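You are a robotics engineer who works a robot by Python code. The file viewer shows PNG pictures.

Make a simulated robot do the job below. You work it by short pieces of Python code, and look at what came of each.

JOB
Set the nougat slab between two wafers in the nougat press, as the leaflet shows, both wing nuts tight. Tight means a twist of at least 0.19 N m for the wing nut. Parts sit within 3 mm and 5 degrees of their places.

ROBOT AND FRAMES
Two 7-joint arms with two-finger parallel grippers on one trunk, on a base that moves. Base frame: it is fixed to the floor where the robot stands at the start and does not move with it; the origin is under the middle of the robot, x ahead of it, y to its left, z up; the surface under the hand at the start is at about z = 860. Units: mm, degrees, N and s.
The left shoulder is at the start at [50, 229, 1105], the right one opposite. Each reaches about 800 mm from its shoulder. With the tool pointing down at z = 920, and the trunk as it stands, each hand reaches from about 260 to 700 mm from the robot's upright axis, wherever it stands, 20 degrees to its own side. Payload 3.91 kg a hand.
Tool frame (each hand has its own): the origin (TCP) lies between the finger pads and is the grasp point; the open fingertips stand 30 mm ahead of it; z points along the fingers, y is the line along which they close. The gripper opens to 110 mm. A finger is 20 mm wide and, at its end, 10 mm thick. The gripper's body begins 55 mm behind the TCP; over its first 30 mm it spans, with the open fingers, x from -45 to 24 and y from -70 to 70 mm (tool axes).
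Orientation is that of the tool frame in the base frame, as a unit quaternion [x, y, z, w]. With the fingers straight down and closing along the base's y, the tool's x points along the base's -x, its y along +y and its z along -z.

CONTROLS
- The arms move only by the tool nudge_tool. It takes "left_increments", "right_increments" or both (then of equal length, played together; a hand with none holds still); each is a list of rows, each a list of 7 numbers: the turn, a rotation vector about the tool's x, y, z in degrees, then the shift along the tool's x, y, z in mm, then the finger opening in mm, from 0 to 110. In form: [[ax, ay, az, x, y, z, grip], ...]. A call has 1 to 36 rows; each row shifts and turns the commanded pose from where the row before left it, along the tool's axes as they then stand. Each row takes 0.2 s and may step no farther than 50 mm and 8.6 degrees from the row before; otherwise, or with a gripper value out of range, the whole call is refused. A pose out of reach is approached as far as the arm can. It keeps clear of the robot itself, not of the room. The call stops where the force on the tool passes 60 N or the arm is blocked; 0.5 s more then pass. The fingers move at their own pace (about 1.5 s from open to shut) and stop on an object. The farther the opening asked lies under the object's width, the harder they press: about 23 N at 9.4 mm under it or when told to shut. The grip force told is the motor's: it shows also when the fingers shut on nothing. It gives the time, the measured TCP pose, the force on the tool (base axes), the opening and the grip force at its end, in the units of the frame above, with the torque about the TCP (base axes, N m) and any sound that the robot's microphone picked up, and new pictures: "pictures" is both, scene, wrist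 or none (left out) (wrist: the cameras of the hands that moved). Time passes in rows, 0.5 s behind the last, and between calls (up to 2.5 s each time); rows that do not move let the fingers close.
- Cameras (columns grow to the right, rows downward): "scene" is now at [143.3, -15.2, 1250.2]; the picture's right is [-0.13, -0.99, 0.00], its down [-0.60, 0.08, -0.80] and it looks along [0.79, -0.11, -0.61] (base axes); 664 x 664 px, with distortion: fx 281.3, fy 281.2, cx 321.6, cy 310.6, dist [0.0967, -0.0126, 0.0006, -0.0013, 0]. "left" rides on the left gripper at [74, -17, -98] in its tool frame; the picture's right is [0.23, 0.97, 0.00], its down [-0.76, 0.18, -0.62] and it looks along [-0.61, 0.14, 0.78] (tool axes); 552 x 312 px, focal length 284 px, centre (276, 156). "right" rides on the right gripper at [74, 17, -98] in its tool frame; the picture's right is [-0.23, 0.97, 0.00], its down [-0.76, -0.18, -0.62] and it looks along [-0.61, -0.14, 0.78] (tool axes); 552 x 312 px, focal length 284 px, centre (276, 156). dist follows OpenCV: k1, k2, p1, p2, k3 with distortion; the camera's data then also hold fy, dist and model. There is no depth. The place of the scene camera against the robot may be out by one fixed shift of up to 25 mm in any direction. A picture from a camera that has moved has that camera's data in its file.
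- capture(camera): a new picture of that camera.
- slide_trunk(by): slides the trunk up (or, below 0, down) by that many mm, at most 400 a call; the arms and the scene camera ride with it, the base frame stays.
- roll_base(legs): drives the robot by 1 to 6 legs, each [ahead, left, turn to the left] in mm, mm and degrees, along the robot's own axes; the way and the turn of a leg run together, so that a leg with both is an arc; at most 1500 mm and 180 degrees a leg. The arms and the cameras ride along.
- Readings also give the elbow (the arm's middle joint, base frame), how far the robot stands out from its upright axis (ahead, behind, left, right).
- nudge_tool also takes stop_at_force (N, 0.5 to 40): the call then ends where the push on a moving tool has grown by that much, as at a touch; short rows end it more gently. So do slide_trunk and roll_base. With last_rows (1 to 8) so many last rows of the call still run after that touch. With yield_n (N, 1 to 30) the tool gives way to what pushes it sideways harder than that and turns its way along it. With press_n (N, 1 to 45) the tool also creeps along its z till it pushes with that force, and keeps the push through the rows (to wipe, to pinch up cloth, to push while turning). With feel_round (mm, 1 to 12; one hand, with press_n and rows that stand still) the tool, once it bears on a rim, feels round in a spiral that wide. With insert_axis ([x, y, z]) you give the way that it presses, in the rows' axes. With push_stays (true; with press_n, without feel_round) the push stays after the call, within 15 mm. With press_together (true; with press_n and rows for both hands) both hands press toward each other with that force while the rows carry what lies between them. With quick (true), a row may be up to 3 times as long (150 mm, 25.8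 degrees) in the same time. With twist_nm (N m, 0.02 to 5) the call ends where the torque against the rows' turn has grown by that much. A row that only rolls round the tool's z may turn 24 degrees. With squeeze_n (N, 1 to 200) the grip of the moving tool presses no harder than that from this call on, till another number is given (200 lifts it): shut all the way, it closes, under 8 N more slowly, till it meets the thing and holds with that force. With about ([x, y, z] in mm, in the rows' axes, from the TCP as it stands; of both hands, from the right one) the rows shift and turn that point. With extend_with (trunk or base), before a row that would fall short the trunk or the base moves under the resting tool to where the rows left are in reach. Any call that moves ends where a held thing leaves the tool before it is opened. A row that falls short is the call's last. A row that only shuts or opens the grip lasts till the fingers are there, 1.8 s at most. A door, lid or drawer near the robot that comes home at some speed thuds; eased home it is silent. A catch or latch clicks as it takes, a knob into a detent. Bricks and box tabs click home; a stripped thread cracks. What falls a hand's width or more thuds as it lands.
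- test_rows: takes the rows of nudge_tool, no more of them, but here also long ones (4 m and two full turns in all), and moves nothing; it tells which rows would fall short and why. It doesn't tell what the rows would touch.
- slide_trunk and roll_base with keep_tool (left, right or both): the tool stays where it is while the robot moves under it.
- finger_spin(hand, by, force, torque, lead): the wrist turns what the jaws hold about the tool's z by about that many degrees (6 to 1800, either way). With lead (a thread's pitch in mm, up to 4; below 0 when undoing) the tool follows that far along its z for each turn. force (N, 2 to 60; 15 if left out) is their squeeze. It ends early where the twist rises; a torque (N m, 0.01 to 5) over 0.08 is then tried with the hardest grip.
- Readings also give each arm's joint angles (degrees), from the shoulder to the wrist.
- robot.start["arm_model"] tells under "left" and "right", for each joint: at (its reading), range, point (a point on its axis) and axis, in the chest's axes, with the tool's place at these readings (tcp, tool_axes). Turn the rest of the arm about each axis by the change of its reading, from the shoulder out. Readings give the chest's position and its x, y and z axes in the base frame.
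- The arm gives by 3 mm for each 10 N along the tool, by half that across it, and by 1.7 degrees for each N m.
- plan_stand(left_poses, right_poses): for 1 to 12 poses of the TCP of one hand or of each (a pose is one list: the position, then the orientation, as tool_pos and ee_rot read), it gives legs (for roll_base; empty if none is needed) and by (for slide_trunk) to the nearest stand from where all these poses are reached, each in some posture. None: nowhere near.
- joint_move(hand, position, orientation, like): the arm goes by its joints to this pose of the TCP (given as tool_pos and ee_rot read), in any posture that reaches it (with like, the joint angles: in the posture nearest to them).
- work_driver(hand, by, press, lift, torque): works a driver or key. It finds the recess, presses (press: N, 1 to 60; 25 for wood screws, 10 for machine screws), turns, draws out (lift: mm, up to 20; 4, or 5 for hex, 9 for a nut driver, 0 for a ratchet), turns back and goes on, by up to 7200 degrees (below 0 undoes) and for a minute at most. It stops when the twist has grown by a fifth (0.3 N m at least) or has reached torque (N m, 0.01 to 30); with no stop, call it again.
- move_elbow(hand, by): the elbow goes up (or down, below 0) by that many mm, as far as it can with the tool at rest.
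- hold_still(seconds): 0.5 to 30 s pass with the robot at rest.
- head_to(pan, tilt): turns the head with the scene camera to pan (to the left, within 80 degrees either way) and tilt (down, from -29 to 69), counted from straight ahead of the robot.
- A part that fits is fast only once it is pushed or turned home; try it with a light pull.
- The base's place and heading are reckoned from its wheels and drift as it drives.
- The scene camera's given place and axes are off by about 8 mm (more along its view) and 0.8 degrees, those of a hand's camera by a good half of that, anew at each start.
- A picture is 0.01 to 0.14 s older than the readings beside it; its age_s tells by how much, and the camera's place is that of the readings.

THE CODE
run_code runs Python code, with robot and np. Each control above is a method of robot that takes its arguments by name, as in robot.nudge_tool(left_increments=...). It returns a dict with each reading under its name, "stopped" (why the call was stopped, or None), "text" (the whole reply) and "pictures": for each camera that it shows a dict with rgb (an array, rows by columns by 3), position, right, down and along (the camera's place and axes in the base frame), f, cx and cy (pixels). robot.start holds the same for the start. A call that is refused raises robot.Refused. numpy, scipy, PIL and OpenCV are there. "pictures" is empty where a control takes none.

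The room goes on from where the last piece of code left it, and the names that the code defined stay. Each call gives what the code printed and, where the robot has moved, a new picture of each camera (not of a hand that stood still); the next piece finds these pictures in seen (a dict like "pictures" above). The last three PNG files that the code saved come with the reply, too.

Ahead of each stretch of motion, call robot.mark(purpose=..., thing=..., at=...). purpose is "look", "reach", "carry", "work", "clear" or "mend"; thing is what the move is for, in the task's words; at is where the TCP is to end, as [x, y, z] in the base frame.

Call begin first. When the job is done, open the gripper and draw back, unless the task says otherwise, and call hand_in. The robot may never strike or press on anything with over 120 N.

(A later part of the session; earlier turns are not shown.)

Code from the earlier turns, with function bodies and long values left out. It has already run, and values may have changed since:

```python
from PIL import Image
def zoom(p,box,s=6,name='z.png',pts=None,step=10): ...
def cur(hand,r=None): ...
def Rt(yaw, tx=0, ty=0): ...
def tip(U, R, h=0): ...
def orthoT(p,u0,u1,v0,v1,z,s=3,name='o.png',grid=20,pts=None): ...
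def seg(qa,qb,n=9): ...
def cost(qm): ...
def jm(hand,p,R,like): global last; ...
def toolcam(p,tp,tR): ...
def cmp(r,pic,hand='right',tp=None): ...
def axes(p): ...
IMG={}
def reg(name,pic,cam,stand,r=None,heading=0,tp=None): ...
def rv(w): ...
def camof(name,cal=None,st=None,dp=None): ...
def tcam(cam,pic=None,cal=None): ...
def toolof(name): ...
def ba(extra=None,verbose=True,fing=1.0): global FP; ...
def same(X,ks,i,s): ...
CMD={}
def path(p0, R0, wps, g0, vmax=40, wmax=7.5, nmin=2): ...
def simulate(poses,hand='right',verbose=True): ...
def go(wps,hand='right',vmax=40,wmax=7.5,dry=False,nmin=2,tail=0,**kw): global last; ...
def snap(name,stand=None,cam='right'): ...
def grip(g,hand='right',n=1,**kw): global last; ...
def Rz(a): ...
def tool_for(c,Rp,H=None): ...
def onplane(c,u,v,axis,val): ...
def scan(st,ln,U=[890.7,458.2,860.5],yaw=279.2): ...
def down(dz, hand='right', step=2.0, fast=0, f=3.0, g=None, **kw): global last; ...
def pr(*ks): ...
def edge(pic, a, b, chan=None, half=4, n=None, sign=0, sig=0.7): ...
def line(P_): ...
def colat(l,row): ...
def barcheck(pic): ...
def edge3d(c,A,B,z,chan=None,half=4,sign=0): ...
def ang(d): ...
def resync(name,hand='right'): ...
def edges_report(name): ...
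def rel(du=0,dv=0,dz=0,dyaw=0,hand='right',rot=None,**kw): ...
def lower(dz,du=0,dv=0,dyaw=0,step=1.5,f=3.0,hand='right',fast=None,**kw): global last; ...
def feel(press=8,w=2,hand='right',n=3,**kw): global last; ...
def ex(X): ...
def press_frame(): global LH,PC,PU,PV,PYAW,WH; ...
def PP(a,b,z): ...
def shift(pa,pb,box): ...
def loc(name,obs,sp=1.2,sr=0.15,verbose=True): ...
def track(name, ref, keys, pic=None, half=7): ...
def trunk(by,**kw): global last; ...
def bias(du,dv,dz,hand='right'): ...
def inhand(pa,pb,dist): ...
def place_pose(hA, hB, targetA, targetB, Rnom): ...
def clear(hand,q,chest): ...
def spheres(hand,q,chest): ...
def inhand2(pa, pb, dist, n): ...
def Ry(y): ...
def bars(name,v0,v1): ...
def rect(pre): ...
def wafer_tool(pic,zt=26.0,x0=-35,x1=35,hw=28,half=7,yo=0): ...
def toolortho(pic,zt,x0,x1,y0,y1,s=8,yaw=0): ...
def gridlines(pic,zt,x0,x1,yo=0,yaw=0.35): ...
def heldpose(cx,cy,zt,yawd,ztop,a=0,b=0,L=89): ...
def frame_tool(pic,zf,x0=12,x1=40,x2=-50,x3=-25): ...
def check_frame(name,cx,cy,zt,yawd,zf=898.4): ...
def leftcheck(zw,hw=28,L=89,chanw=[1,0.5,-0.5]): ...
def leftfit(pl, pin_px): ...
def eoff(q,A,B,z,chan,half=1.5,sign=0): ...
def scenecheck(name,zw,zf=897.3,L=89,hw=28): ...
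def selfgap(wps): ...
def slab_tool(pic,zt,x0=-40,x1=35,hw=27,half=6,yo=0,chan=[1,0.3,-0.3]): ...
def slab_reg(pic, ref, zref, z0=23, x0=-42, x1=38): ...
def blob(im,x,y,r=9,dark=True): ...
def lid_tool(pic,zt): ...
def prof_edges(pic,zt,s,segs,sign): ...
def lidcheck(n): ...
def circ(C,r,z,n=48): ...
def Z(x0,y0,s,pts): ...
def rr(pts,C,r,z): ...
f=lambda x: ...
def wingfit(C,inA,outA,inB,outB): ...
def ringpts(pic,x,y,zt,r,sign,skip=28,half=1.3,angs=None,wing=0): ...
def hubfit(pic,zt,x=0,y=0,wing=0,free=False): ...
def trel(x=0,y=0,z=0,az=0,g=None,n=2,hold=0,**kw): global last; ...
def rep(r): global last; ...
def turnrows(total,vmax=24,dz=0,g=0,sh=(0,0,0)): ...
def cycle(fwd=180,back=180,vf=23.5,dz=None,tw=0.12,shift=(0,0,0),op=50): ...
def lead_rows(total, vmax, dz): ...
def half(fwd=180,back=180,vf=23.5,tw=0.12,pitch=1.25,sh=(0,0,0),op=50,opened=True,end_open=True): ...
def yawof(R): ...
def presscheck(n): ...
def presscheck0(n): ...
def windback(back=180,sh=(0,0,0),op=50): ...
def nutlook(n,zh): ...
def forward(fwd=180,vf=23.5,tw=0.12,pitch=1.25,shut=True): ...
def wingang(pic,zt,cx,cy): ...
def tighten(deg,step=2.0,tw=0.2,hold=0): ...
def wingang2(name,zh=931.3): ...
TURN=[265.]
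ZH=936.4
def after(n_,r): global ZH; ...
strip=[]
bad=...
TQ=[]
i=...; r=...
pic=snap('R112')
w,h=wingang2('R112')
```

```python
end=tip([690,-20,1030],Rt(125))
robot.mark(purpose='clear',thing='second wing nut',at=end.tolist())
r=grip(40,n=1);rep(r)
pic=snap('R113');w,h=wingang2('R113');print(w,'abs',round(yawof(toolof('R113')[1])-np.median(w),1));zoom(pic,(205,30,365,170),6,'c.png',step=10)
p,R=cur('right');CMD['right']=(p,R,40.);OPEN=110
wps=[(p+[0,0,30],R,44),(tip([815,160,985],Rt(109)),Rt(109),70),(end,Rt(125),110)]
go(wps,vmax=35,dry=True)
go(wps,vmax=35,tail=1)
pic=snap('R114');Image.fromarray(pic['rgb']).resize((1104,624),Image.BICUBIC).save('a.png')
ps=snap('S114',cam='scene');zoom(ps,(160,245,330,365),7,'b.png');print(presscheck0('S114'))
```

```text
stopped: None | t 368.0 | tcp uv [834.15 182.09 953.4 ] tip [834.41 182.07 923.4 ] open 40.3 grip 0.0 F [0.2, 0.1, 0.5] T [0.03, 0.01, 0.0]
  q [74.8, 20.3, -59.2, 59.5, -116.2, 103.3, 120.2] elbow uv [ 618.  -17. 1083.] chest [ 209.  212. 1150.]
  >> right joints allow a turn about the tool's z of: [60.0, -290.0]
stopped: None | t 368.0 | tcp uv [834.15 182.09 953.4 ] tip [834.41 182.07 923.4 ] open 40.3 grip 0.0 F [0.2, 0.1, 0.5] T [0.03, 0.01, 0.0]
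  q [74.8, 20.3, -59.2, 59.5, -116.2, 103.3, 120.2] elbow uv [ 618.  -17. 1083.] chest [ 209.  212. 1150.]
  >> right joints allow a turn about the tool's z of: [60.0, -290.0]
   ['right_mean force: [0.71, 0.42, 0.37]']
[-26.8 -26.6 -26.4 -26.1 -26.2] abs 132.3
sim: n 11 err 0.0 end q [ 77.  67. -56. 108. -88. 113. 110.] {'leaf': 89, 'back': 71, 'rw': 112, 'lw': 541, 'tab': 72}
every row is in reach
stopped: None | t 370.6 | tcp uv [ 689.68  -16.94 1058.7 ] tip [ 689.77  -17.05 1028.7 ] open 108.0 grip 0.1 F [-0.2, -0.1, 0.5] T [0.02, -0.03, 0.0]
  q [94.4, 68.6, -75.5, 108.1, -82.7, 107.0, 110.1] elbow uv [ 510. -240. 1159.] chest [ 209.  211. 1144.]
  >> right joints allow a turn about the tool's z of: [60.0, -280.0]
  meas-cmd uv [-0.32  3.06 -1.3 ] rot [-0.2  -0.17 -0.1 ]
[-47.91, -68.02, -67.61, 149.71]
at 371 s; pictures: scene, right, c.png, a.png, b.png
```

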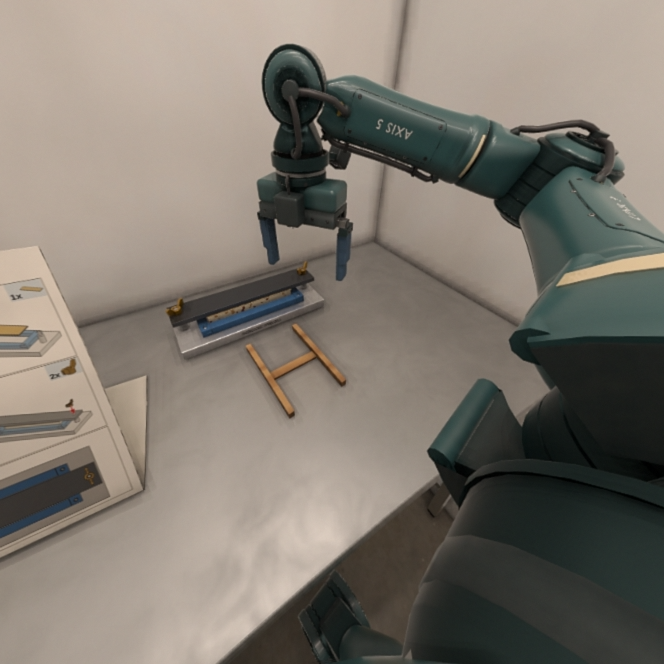

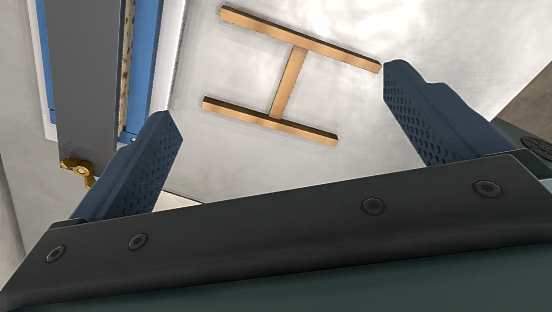

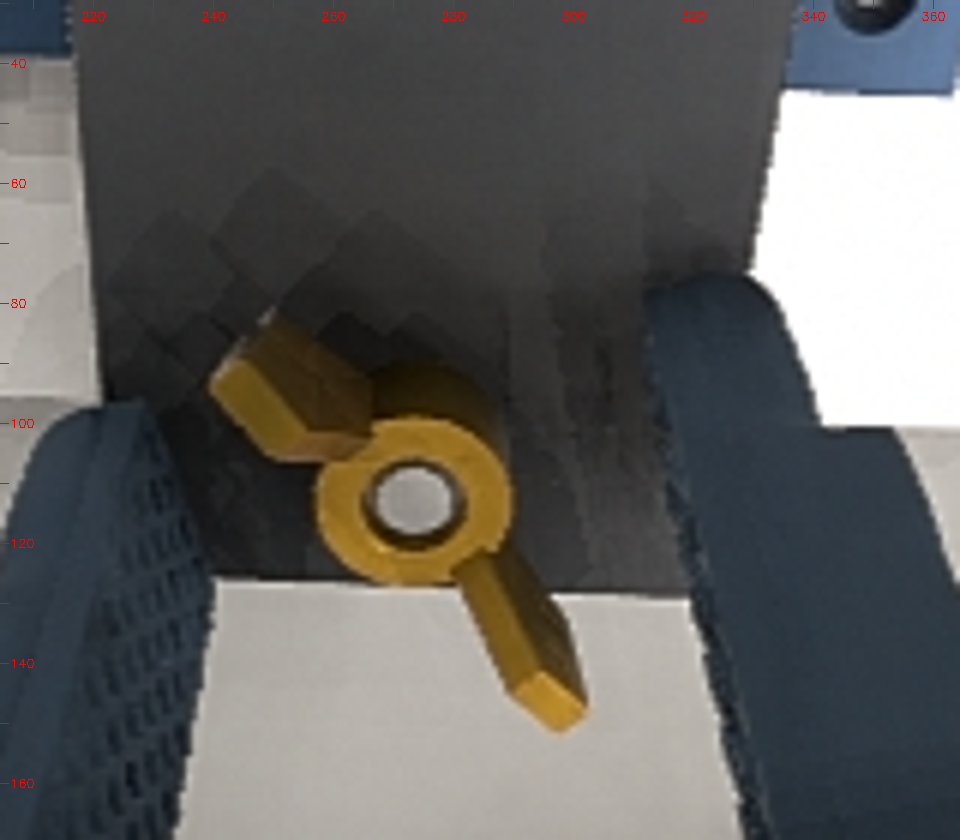

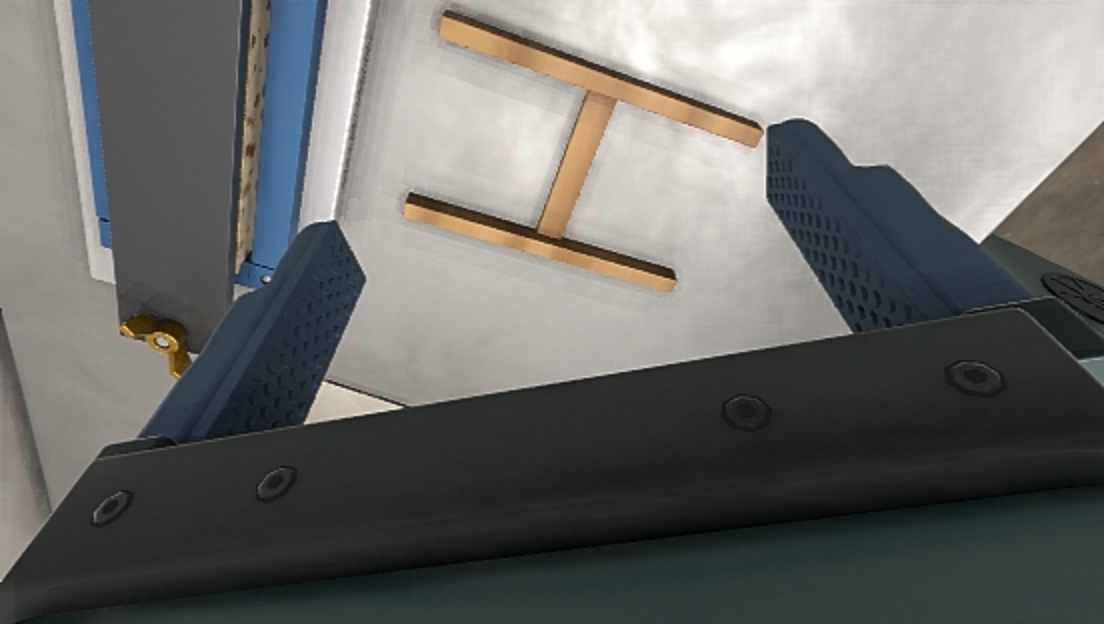

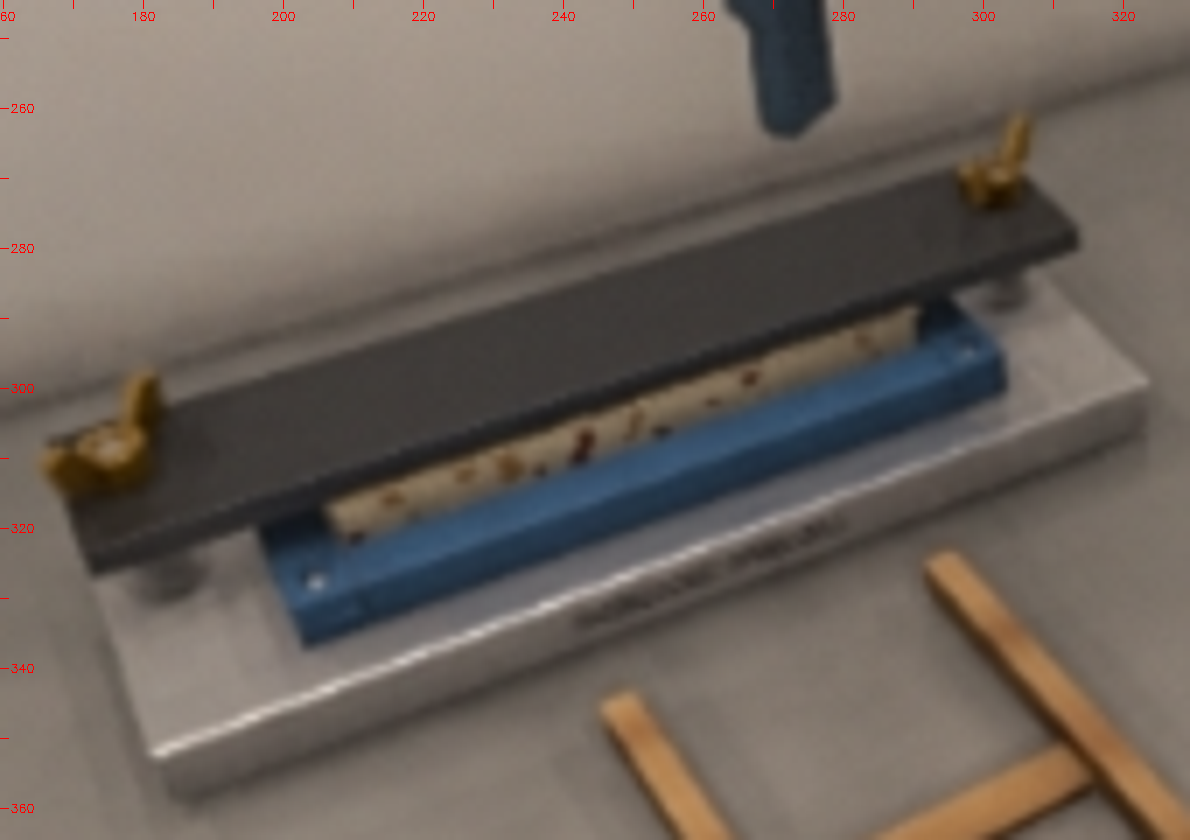

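```python
pl=robot.capture(camera='left')['pictures']['left'];zoom(pl,(0,0,140,110),7,'a.png')
zoom(IMG['R114']['pic'],(95,60,175,160),9,'b.png')
Image.fromarray(pl['rgb']).rotate(180).resize((1104,624),Image.BICUBIC).save('c.png')
```

```text
at 371 s; pictures: a.png, b.png, c.png
```

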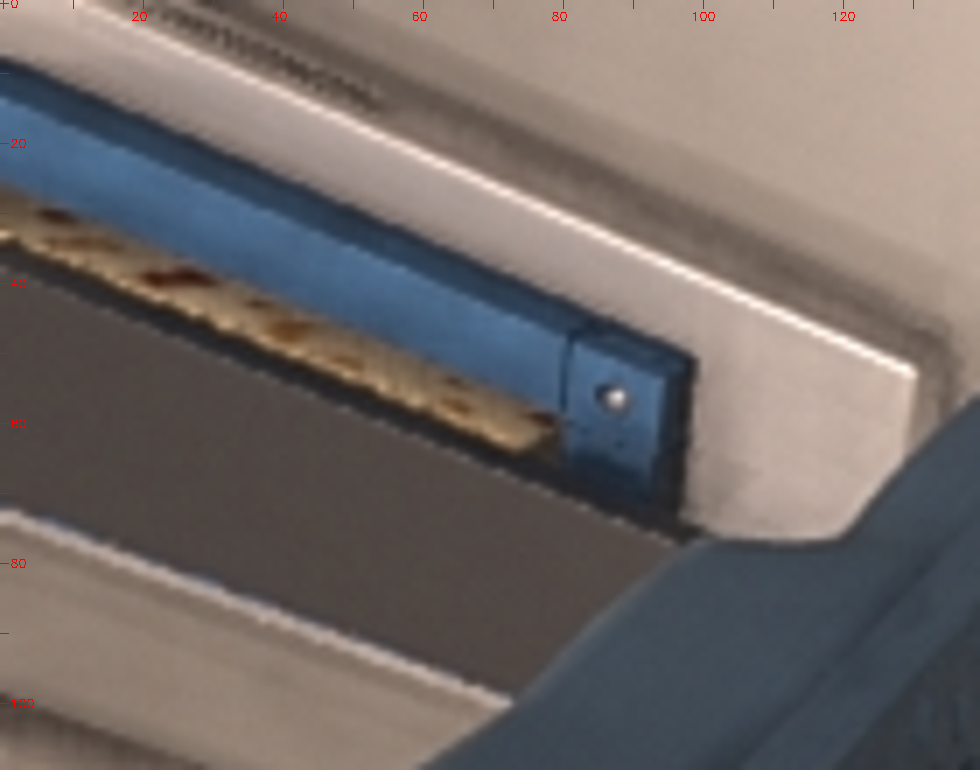

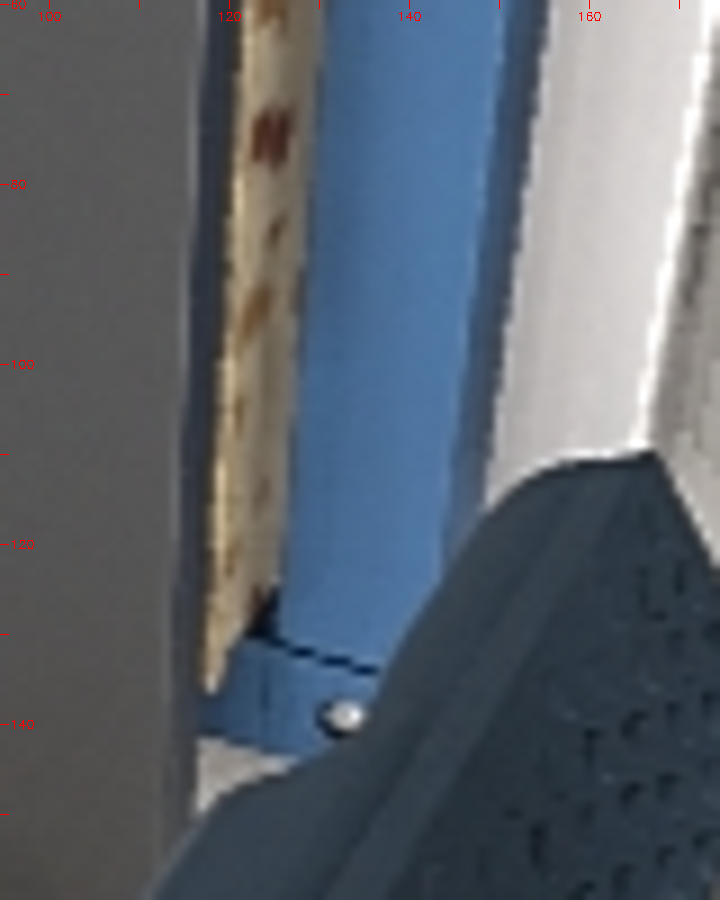

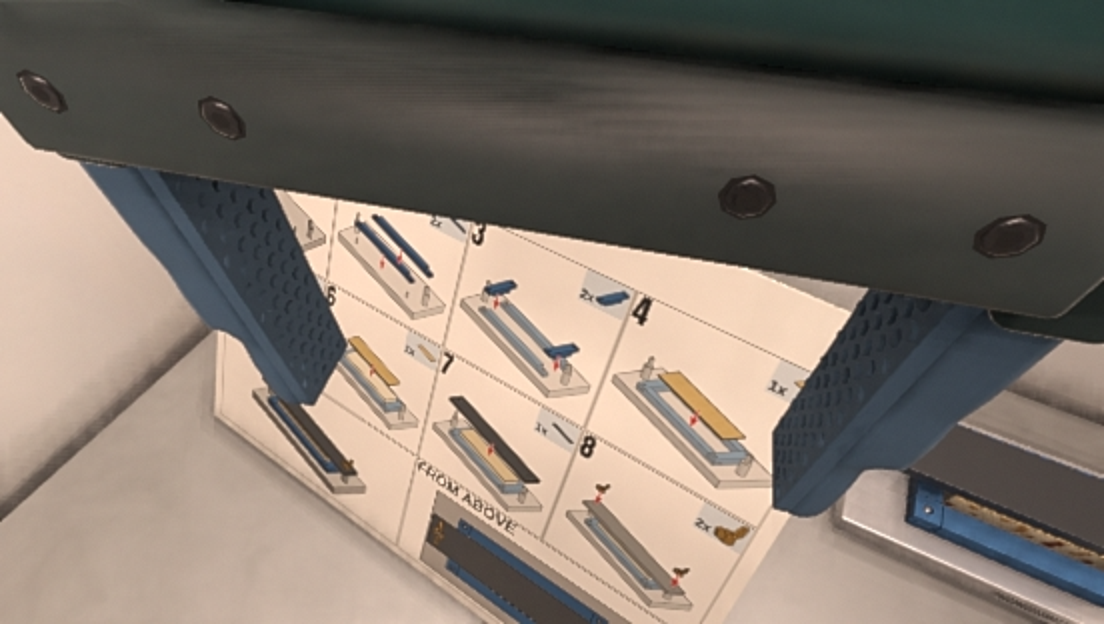

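Request:
hand_in()

```text
Handed in.
```

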